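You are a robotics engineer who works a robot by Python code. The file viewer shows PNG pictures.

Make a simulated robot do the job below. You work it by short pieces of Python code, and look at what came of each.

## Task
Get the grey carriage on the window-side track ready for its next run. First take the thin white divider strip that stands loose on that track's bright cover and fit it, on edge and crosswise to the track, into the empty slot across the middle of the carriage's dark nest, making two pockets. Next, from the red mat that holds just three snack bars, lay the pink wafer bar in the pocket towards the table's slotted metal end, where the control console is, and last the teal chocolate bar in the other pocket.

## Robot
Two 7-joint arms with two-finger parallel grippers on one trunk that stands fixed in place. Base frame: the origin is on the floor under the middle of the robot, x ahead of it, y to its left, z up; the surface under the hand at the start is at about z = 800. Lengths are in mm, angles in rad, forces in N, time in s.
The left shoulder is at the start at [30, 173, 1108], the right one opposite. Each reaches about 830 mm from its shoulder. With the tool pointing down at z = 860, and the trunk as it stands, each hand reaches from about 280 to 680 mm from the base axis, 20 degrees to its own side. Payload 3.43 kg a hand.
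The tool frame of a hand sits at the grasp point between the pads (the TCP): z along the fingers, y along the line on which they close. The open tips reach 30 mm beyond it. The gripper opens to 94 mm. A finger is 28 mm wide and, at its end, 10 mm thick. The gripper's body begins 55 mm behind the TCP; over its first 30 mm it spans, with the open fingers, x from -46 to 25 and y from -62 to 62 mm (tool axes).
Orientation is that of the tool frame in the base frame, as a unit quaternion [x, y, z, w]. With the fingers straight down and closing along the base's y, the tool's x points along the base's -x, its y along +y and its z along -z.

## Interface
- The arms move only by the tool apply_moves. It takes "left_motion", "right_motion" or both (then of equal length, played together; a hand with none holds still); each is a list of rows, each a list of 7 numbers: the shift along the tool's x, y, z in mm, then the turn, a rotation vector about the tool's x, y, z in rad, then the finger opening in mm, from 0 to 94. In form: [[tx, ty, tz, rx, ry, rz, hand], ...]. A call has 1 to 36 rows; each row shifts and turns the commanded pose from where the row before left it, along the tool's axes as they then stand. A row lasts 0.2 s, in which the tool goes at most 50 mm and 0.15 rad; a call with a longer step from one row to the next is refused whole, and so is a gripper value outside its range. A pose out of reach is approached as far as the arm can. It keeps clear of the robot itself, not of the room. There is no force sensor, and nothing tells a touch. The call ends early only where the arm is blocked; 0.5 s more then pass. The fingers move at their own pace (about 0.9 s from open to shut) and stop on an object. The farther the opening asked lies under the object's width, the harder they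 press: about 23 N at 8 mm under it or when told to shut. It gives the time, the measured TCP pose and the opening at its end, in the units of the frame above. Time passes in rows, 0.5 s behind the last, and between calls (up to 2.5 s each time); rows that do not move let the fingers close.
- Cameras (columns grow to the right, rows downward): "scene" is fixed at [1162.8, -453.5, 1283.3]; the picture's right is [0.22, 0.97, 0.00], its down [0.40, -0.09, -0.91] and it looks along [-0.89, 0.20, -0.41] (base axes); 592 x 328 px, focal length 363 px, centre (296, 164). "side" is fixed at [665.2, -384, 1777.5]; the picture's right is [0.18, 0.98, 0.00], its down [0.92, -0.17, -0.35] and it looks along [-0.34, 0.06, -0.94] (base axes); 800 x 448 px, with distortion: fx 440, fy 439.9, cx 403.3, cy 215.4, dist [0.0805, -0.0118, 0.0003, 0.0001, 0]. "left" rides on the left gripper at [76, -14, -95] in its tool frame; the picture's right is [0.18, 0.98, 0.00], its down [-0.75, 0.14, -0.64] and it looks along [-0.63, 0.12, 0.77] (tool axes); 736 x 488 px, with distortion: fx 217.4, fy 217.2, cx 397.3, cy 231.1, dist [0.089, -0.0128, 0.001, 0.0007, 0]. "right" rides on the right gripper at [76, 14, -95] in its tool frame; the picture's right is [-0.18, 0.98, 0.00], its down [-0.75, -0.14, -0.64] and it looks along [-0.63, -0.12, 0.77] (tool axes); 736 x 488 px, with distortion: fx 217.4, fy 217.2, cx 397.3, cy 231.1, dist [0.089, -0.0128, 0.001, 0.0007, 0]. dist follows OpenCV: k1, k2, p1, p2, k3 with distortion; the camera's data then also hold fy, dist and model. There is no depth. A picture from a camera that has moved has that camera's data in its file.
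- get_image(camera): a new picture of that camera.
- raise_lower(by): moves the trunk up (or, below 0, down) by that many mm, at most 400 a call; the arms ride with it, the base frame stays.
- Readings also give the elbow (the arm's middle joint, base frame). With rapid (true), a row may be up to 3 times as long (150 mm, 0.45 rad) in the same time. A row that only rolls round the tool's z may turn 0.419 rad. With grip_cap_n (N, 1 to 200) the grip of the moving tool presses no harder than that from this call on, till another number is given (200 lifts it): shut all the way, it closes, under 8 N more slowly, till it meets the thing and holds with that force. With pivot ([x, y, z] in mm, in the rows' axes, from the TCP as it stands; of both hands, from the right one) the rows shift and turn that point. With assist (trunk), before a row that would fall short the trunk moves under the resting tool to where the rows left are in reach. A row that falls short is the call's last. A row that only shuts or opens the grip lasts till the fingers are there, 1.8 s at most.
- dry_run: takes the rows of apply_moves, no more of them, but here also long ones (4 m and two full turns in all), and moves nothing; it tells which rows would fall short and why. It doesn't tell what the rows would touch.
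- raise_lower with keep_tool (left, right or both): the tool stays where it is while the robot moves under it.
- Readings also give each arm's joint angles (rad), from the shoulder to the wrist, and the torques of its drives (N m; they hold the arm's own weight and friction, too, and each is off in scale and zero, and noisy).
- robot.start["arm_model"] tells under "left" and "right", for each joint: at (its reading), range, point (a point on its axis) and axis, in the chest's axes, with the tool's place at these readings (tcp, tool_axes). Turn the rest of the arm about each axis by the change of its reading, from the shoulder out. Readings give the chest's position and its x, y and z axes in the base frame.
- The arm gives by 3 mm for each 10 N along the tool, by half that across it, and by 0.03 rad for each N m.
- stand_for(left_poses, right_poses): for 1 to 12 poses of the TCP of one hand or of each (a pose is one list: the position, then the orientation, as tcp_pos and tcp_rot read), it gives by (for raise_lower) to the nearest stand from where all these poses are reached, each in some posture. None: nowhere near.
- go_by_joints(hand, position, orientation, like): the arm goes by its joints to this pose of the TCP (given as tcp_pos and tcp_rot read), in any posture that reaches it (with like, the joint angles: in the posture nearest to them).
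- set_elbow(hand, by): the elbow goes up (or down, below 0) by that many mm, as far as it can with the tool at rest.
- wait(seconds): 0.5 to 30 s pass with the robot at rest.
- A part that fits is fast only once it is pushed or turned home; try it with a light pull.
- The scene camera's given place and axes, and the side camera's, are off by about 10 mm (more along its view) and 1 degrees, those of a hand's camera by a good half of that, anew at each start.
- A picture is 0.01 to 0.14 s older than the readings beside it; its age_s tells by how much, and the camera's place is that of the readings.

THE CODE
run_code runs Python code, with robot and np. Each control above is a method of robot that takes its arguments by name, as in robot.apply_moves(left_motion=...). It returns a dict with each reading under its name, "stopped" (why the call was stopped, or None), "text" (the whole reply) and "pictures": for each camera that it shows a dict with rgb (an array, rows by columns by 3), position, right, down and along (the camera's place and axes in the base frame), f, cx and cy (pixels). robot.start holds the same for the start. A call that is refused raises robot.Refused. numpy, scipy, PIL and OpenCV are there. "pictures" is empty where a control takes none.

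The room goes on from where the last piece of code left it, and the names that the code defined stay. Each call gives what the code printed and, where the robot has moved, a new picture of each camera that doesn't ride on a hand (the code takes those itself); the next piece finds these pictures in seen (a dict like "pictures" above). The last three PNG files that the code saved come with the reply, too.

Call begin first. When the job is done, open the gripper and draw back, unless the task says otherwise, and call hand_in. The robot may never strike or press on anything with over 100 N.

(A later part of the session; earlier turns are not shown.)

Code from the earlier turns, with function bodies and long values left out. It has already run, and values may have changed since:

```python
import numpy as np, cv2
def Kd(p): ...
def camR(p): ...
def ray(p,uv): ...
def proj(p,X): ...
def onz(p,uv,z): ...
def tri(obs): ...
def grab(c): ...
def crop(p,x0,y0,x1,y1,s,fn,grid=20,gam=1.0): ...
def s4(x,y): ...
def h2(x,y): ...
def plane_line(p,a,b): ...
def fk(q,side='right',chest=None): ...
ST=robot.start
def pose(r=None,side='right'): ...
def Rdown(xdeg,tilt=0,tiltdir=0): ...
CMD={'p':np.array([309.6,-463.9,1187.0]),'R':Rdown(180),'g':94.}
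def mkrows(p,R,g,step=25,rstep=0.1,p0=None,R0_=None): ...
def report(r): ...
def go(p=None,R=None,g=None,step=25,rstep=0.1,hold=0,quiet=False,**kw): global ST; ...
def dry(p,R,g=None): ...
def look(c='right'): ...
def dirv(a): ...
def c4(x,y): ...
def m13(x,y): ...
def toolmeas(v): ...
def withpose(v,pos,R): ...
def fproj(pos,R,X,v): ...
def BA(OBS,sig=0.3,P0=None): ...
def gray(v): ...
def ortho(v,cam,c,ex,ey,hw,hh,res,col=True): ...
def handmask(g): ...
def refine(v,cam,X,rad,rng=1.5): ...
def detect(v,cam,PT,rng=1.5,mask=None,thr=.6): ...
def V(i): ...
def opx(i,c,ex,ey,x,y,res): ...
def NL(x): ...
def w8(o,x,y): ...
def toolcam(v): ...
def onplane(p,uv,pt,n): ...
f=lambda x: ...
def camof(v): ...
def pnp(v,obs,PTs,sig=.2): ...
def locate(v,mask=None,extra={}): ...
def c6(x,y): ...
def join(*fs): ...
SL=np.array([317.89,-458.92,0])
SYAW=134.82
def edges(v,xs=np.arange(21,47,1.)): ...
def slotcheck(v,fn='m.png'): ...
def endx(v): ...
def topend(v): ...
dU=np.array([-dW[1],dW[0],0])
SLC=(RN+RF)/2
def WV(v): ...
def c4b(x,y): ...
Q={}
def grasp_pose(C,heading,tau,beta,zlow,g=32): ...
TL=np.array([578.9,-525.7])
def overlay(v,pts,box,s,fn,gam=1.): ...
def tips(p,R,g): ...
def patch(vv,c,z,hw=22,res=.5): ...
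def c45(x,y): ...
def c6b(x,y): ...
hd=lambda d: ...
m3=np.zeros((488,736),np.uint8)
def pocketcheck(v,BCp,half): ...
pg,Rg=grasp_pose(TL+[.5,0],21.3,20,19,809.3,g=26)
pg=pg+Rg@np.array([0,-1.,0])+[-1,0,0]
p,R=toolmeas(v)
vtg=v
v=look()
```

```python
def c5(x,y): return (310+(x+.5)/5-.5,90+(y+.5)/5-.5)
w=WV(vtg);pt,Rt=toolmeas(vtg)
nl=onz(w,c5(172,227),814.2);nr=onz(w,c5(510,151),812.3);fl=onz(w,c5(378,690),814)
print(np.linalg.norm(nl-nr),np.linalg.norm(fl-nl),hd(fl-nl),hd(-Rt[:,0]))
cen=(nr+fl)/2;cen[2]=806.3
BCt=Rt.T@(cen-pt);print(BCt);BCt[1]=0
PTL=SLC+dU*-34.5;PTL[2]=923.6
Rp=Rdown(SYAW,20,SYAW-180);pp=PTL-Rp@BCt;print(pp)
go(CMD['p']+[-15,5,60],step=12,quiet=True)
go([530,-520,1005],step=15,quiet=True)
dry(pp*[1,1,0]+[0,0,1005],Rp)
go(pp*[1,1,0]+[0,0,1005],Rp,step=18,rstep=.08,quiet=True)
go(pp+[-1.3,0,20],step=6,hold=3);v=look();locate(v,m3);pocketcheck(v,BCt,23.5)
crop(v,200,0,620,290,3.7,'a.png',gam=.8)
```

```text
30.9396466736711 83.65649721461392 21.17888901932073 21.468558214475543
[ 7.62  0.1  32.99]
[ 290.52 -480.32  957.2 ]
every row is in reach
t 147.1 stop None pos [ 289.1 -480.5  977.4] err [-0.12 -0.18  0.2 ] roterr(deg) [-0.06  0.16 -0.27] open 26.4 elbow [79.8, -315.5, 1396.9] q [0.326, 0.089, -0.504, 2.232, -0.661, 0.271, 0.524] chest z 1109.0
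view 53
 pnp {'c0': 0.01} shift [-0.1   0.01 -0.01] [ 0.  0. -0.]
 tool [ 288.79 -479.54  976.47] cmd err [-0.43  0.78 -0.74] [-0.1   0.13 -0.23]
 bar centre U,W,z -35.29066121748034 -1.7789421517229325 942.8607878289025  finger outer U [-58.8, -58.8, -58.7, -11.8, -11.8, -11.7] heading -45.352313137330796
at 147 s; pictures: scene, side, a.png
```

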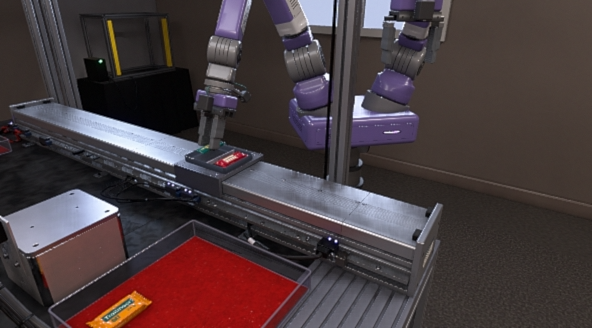

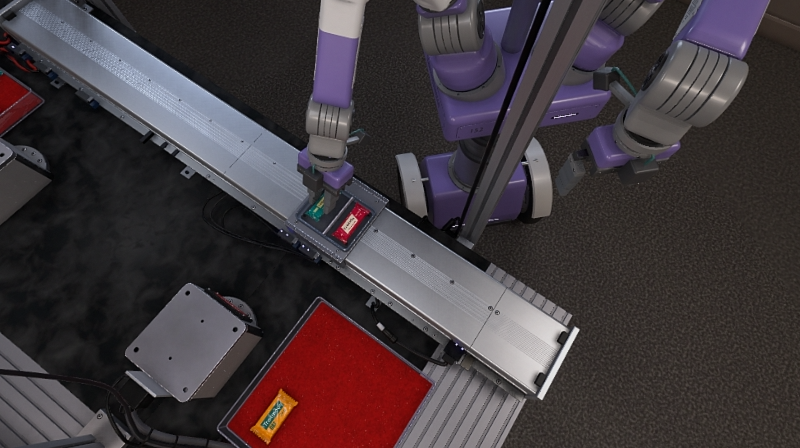

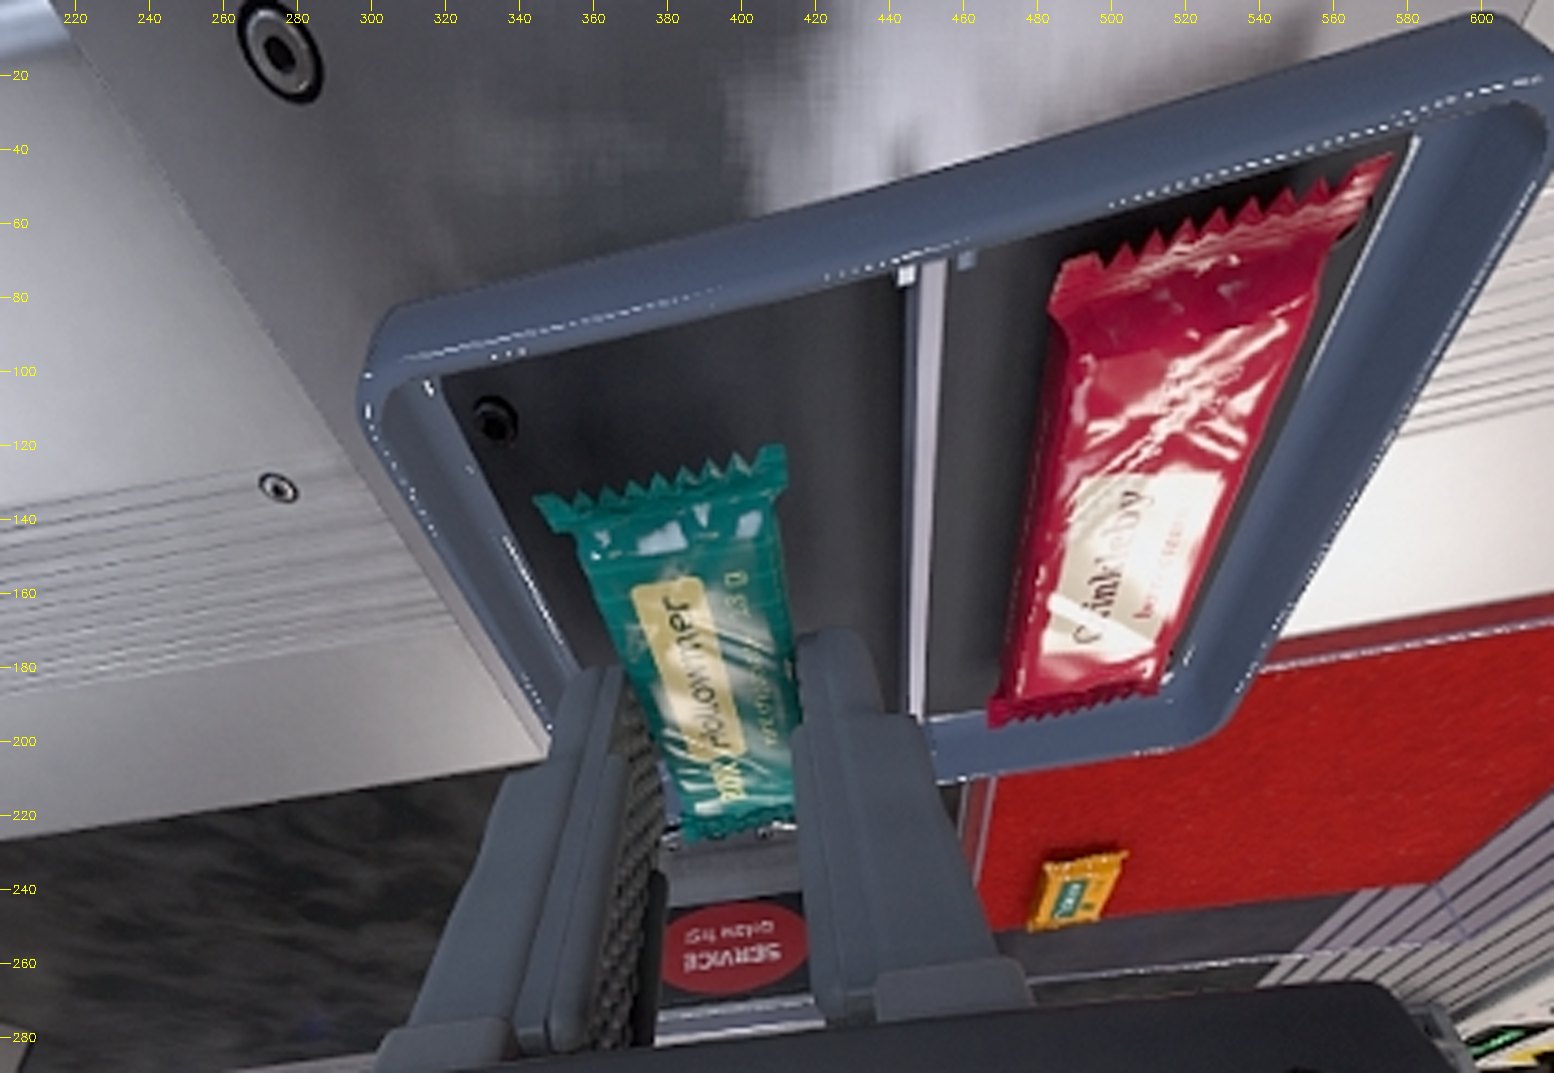

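```python
go(pp+[-.3,-.8,7],step=3,quiet=True);print(ST['right_joint torques'])
go(pp+[-.3,-.8,.7],step=1.5,hold=3);v=look();locate(v,m3);pocketcheck(v,BCt,23.5);print(ST['right_joint torques'])
crop(v,280,80,480,260,4,'a.png',gam=.8)
go(g=35,hold=4);v=look();crop(v,280,80,480,260,4,'b.png',gam=.8);join('a.png','b.png')
go(CMD['p']+[0,0,21],step=3,quiet=True)
go(CMD['p']+[0,0,25],step=10,quiet=True)
go(SL+dirv(SYAW)*-15+dU*-8+[0,0,1005],Rdown(SYAW),g=94,hold=2);v=look();locate(v)
crop(v,220,10,560,250,4.5,'a.png',gam=.8)
```

```text
[-2.66, -7.77, 1.14, -5.13, 0.06, -0.23, -0.09]
t 150.1 stop None pos [ 291.1 -481.3  957.8] err [ 0.88 -0.18 -0.1 ] roterr(deg) [-0.06  0.16 -0.27] open 26.4 elbow [100.2, -322.1, 1388.6] q [0.335, 0.155, -0.52, 2.232, -0.672, 0.202, 0.545] chest z 1109.0
view 54
 pnp {'B1': 0.23, 'c0': 0.46} shift [-0.02 -0.68 -0.65] [ 0.08 -0.03  0.15]
 tool [ 291.55 -481.57  956.7 ] cmd err [ 1.33 -0.46 -1.21] [-0.06  0.14 -0.12]
 bar centre U,W,z -34.746293005181 1.5833312874680021 923.0898123662947  finger outer U [-58.2, -58.3, -58.2, -11.2, -11.3, -11.2] heading -45.25328973225481
[-2.99, -7.39, 1.09, -4.94, 0.01, -0.24, -0.07]
t 151.7 stop None pos [ 291.  -481.3  957.8] err [ 0.78 -0.18 -0.1 ] roterr(deg) [-0.06  0.16 -0.27] open 35.4 elbow [100.2, -322.1, 1388.6] q [0.335, 0.155, -0.522, 2.232, -0.672, 0.202, 0.545] chest z 1109.0
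view 55
t 155.7 stop None pos [ 323.6 -474.7 1004.8] err [ 0.81  0.5  -0.2 ] roterr(deg) [-0.02  0.26 -0.36] open 93.4 elbow [125.6, -325.7, 1377.5] q [0.353, 0.241, -0.407, 1.834, -0.22, 0.864, 0.182] chest z 1109.0
view 56
 pnp {'B1': 0.59, 'c0': 0.44, 'c1': 0.32, 'c2': 0.08} shift [ 0.19 -0.05  0.42] [0.03 0.02 0.03]
 tool [ 323.59 -474.17 1005.42] cmd err [0.81 1.02 0.42] [-0.    0.26 -0.27]
at 156 s; pictures: scene, side, m.png, a.png
```

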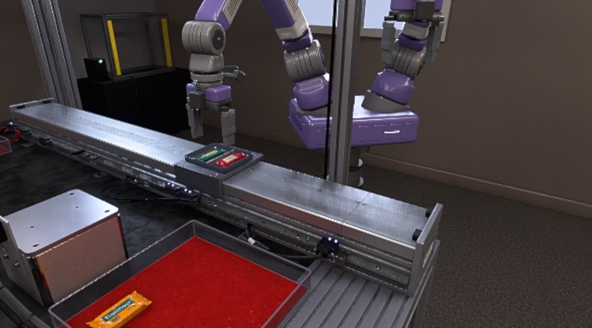

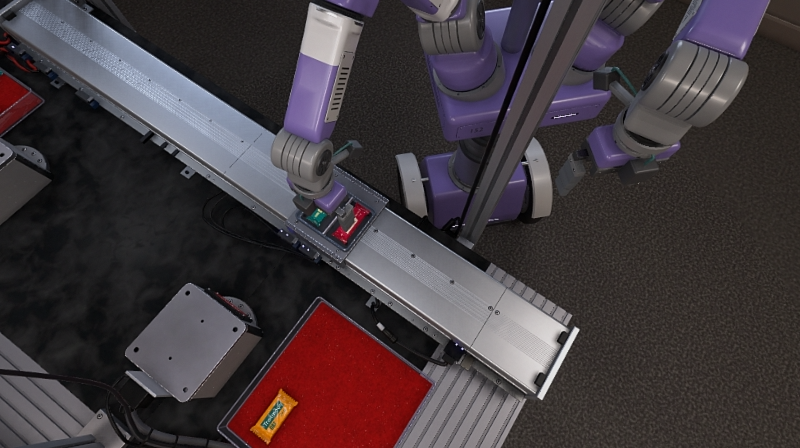

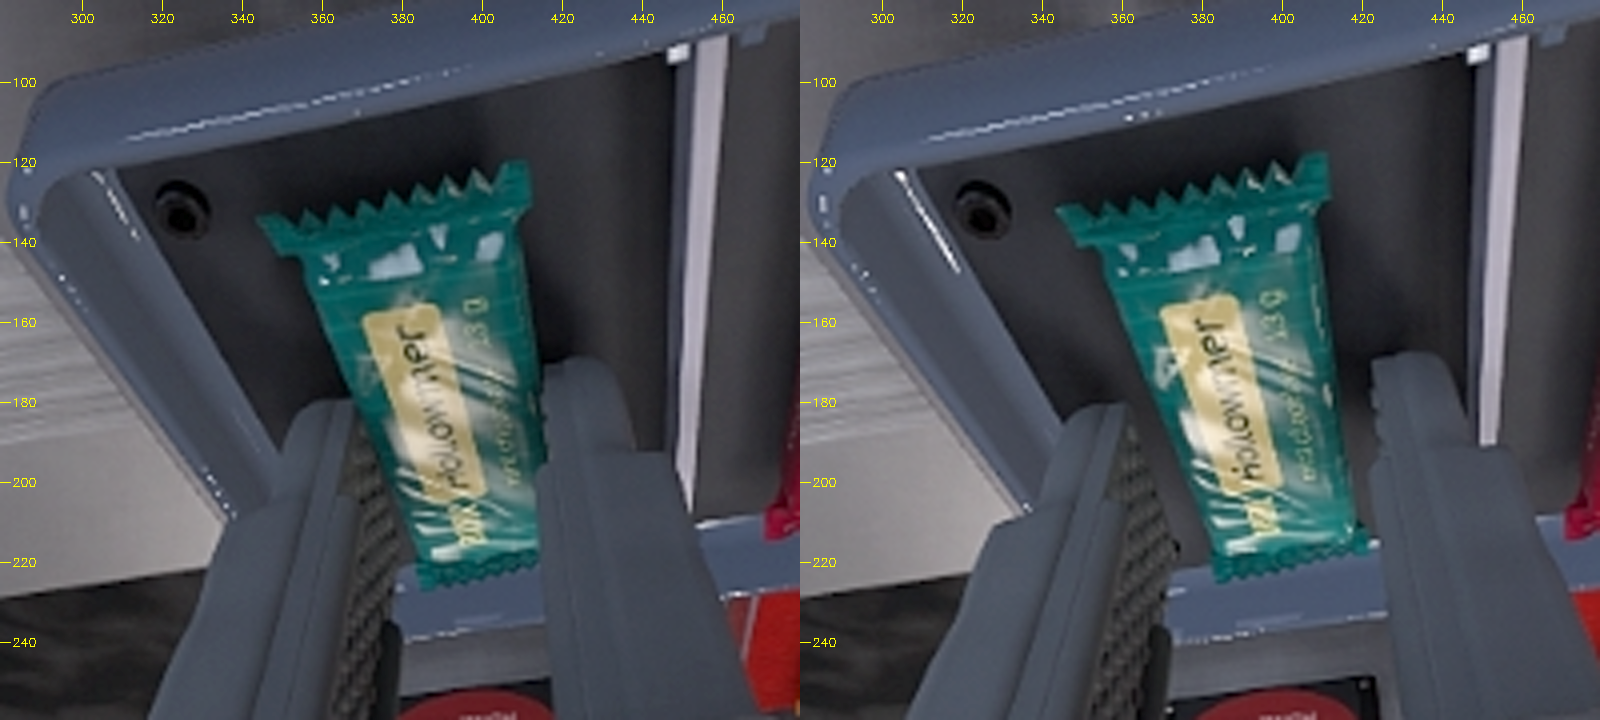

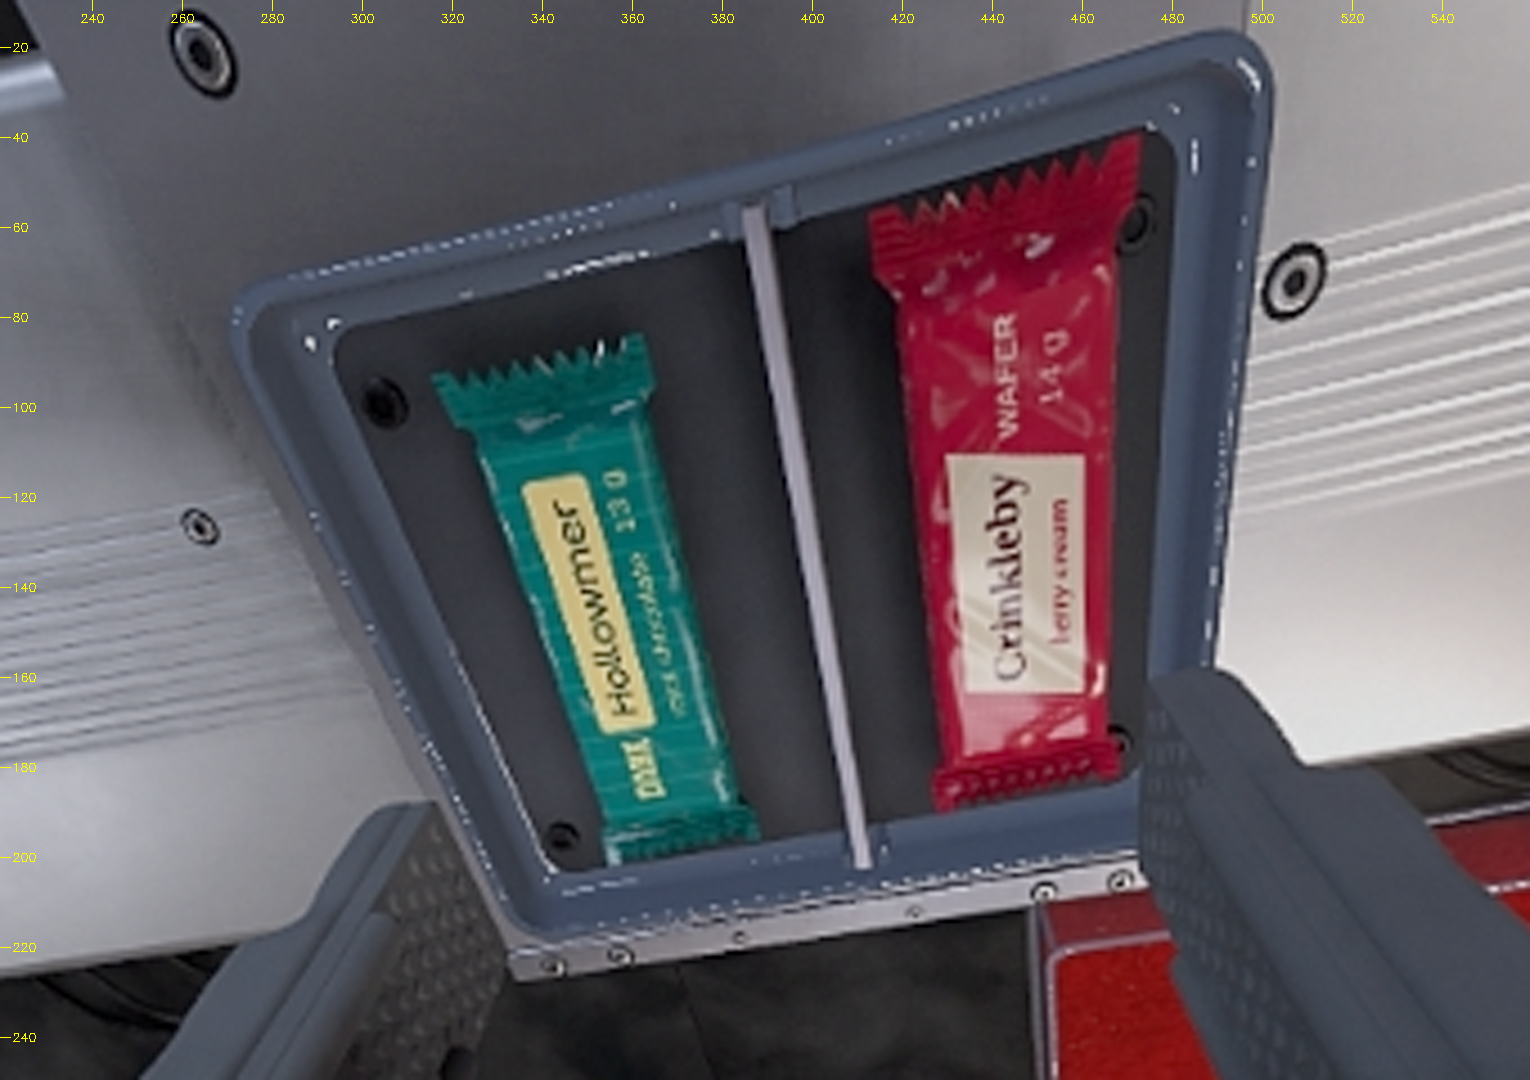

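```python
go([310,-464,1100],Rdown(150),quiet=True)
go([310,-464,1187],Rdown(180),hold=2)
ST=robot.wait(seconds=2)
v=look();crop(v,280,0,560,290,4.5,'a.png',gam=.8)
s=grab('side');crop(s,200,140,600,448,4,'b.png',grid=0)
print(ST['left_tcp_pos'],ST['left_opening'],ST['right_opening'])
```

```text
t 158.8 stop None pos [ 312.9 -464.5 1187. ] err [ 2.9 -0.5  0. ] roterr(deg) [-0.11 -0.11 -0.23] open 93.4 elbow [59.6, -300.7, 1408.3] q [0.251, -0.002, -0.302, 1.55, -0.302, 1.408, -0.529] chest z 1109.0
view 57
[427.2, -43.4, 1195.4] 94.2 93.4
at 161 s; pictures: scene, side, a.png, b.png
```

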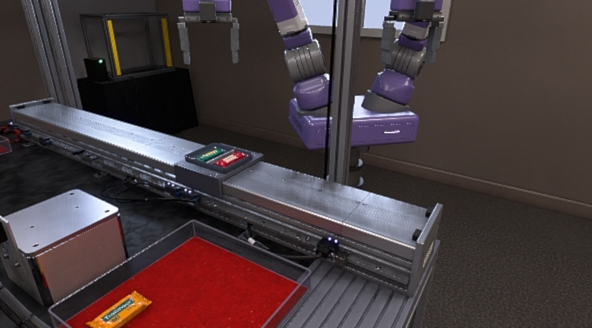

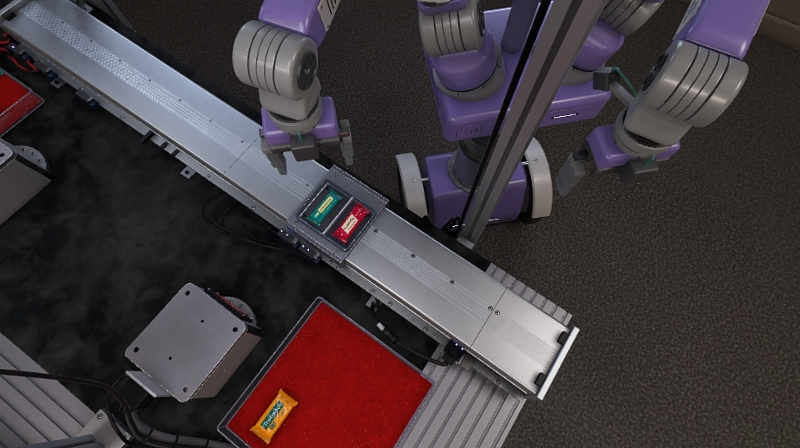

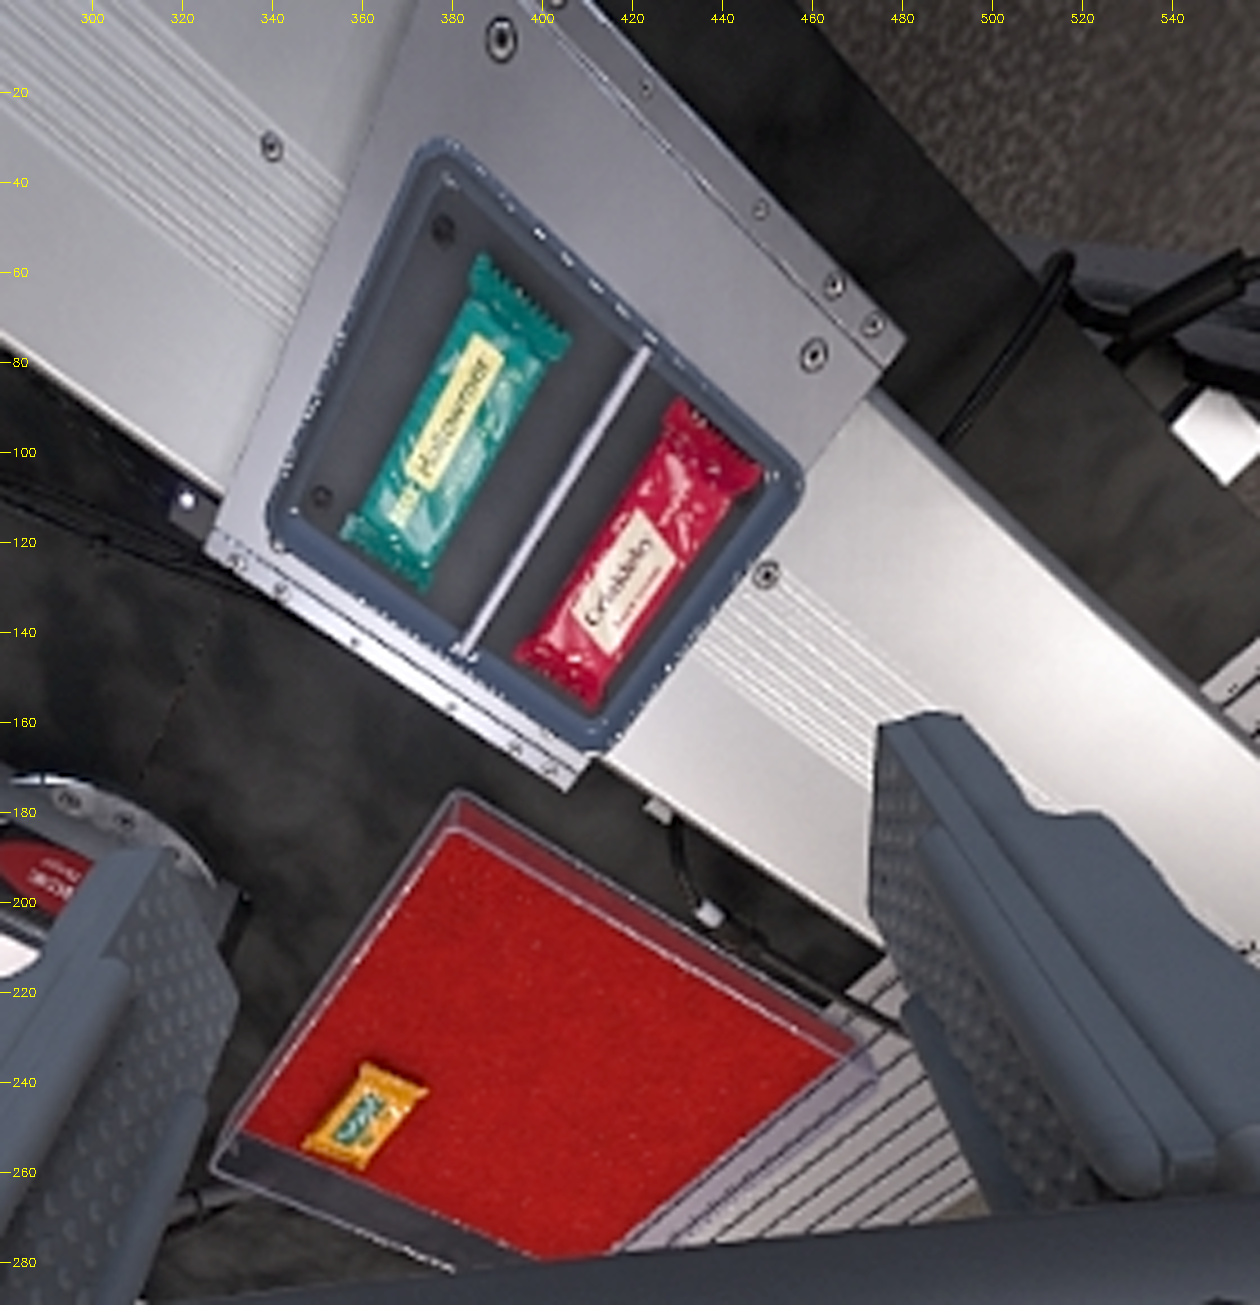

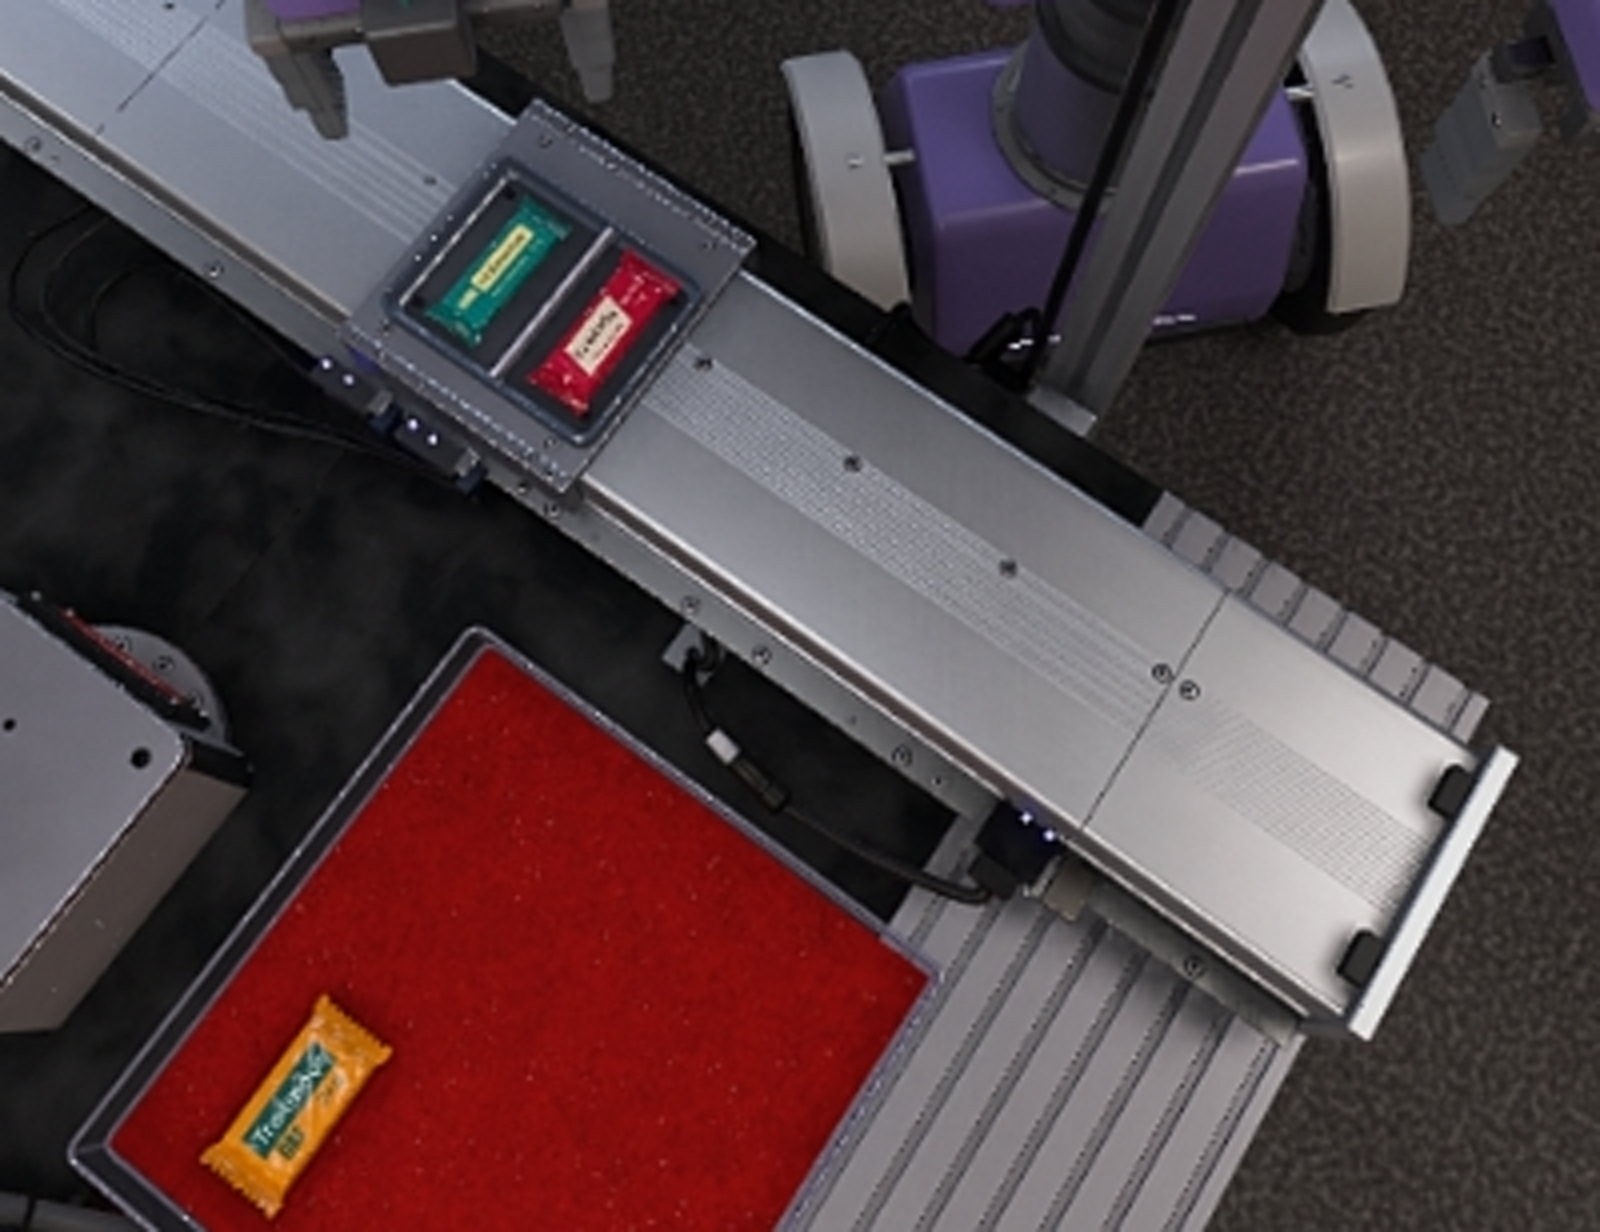

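Request:
hand_in()

```text
Handed in.
```

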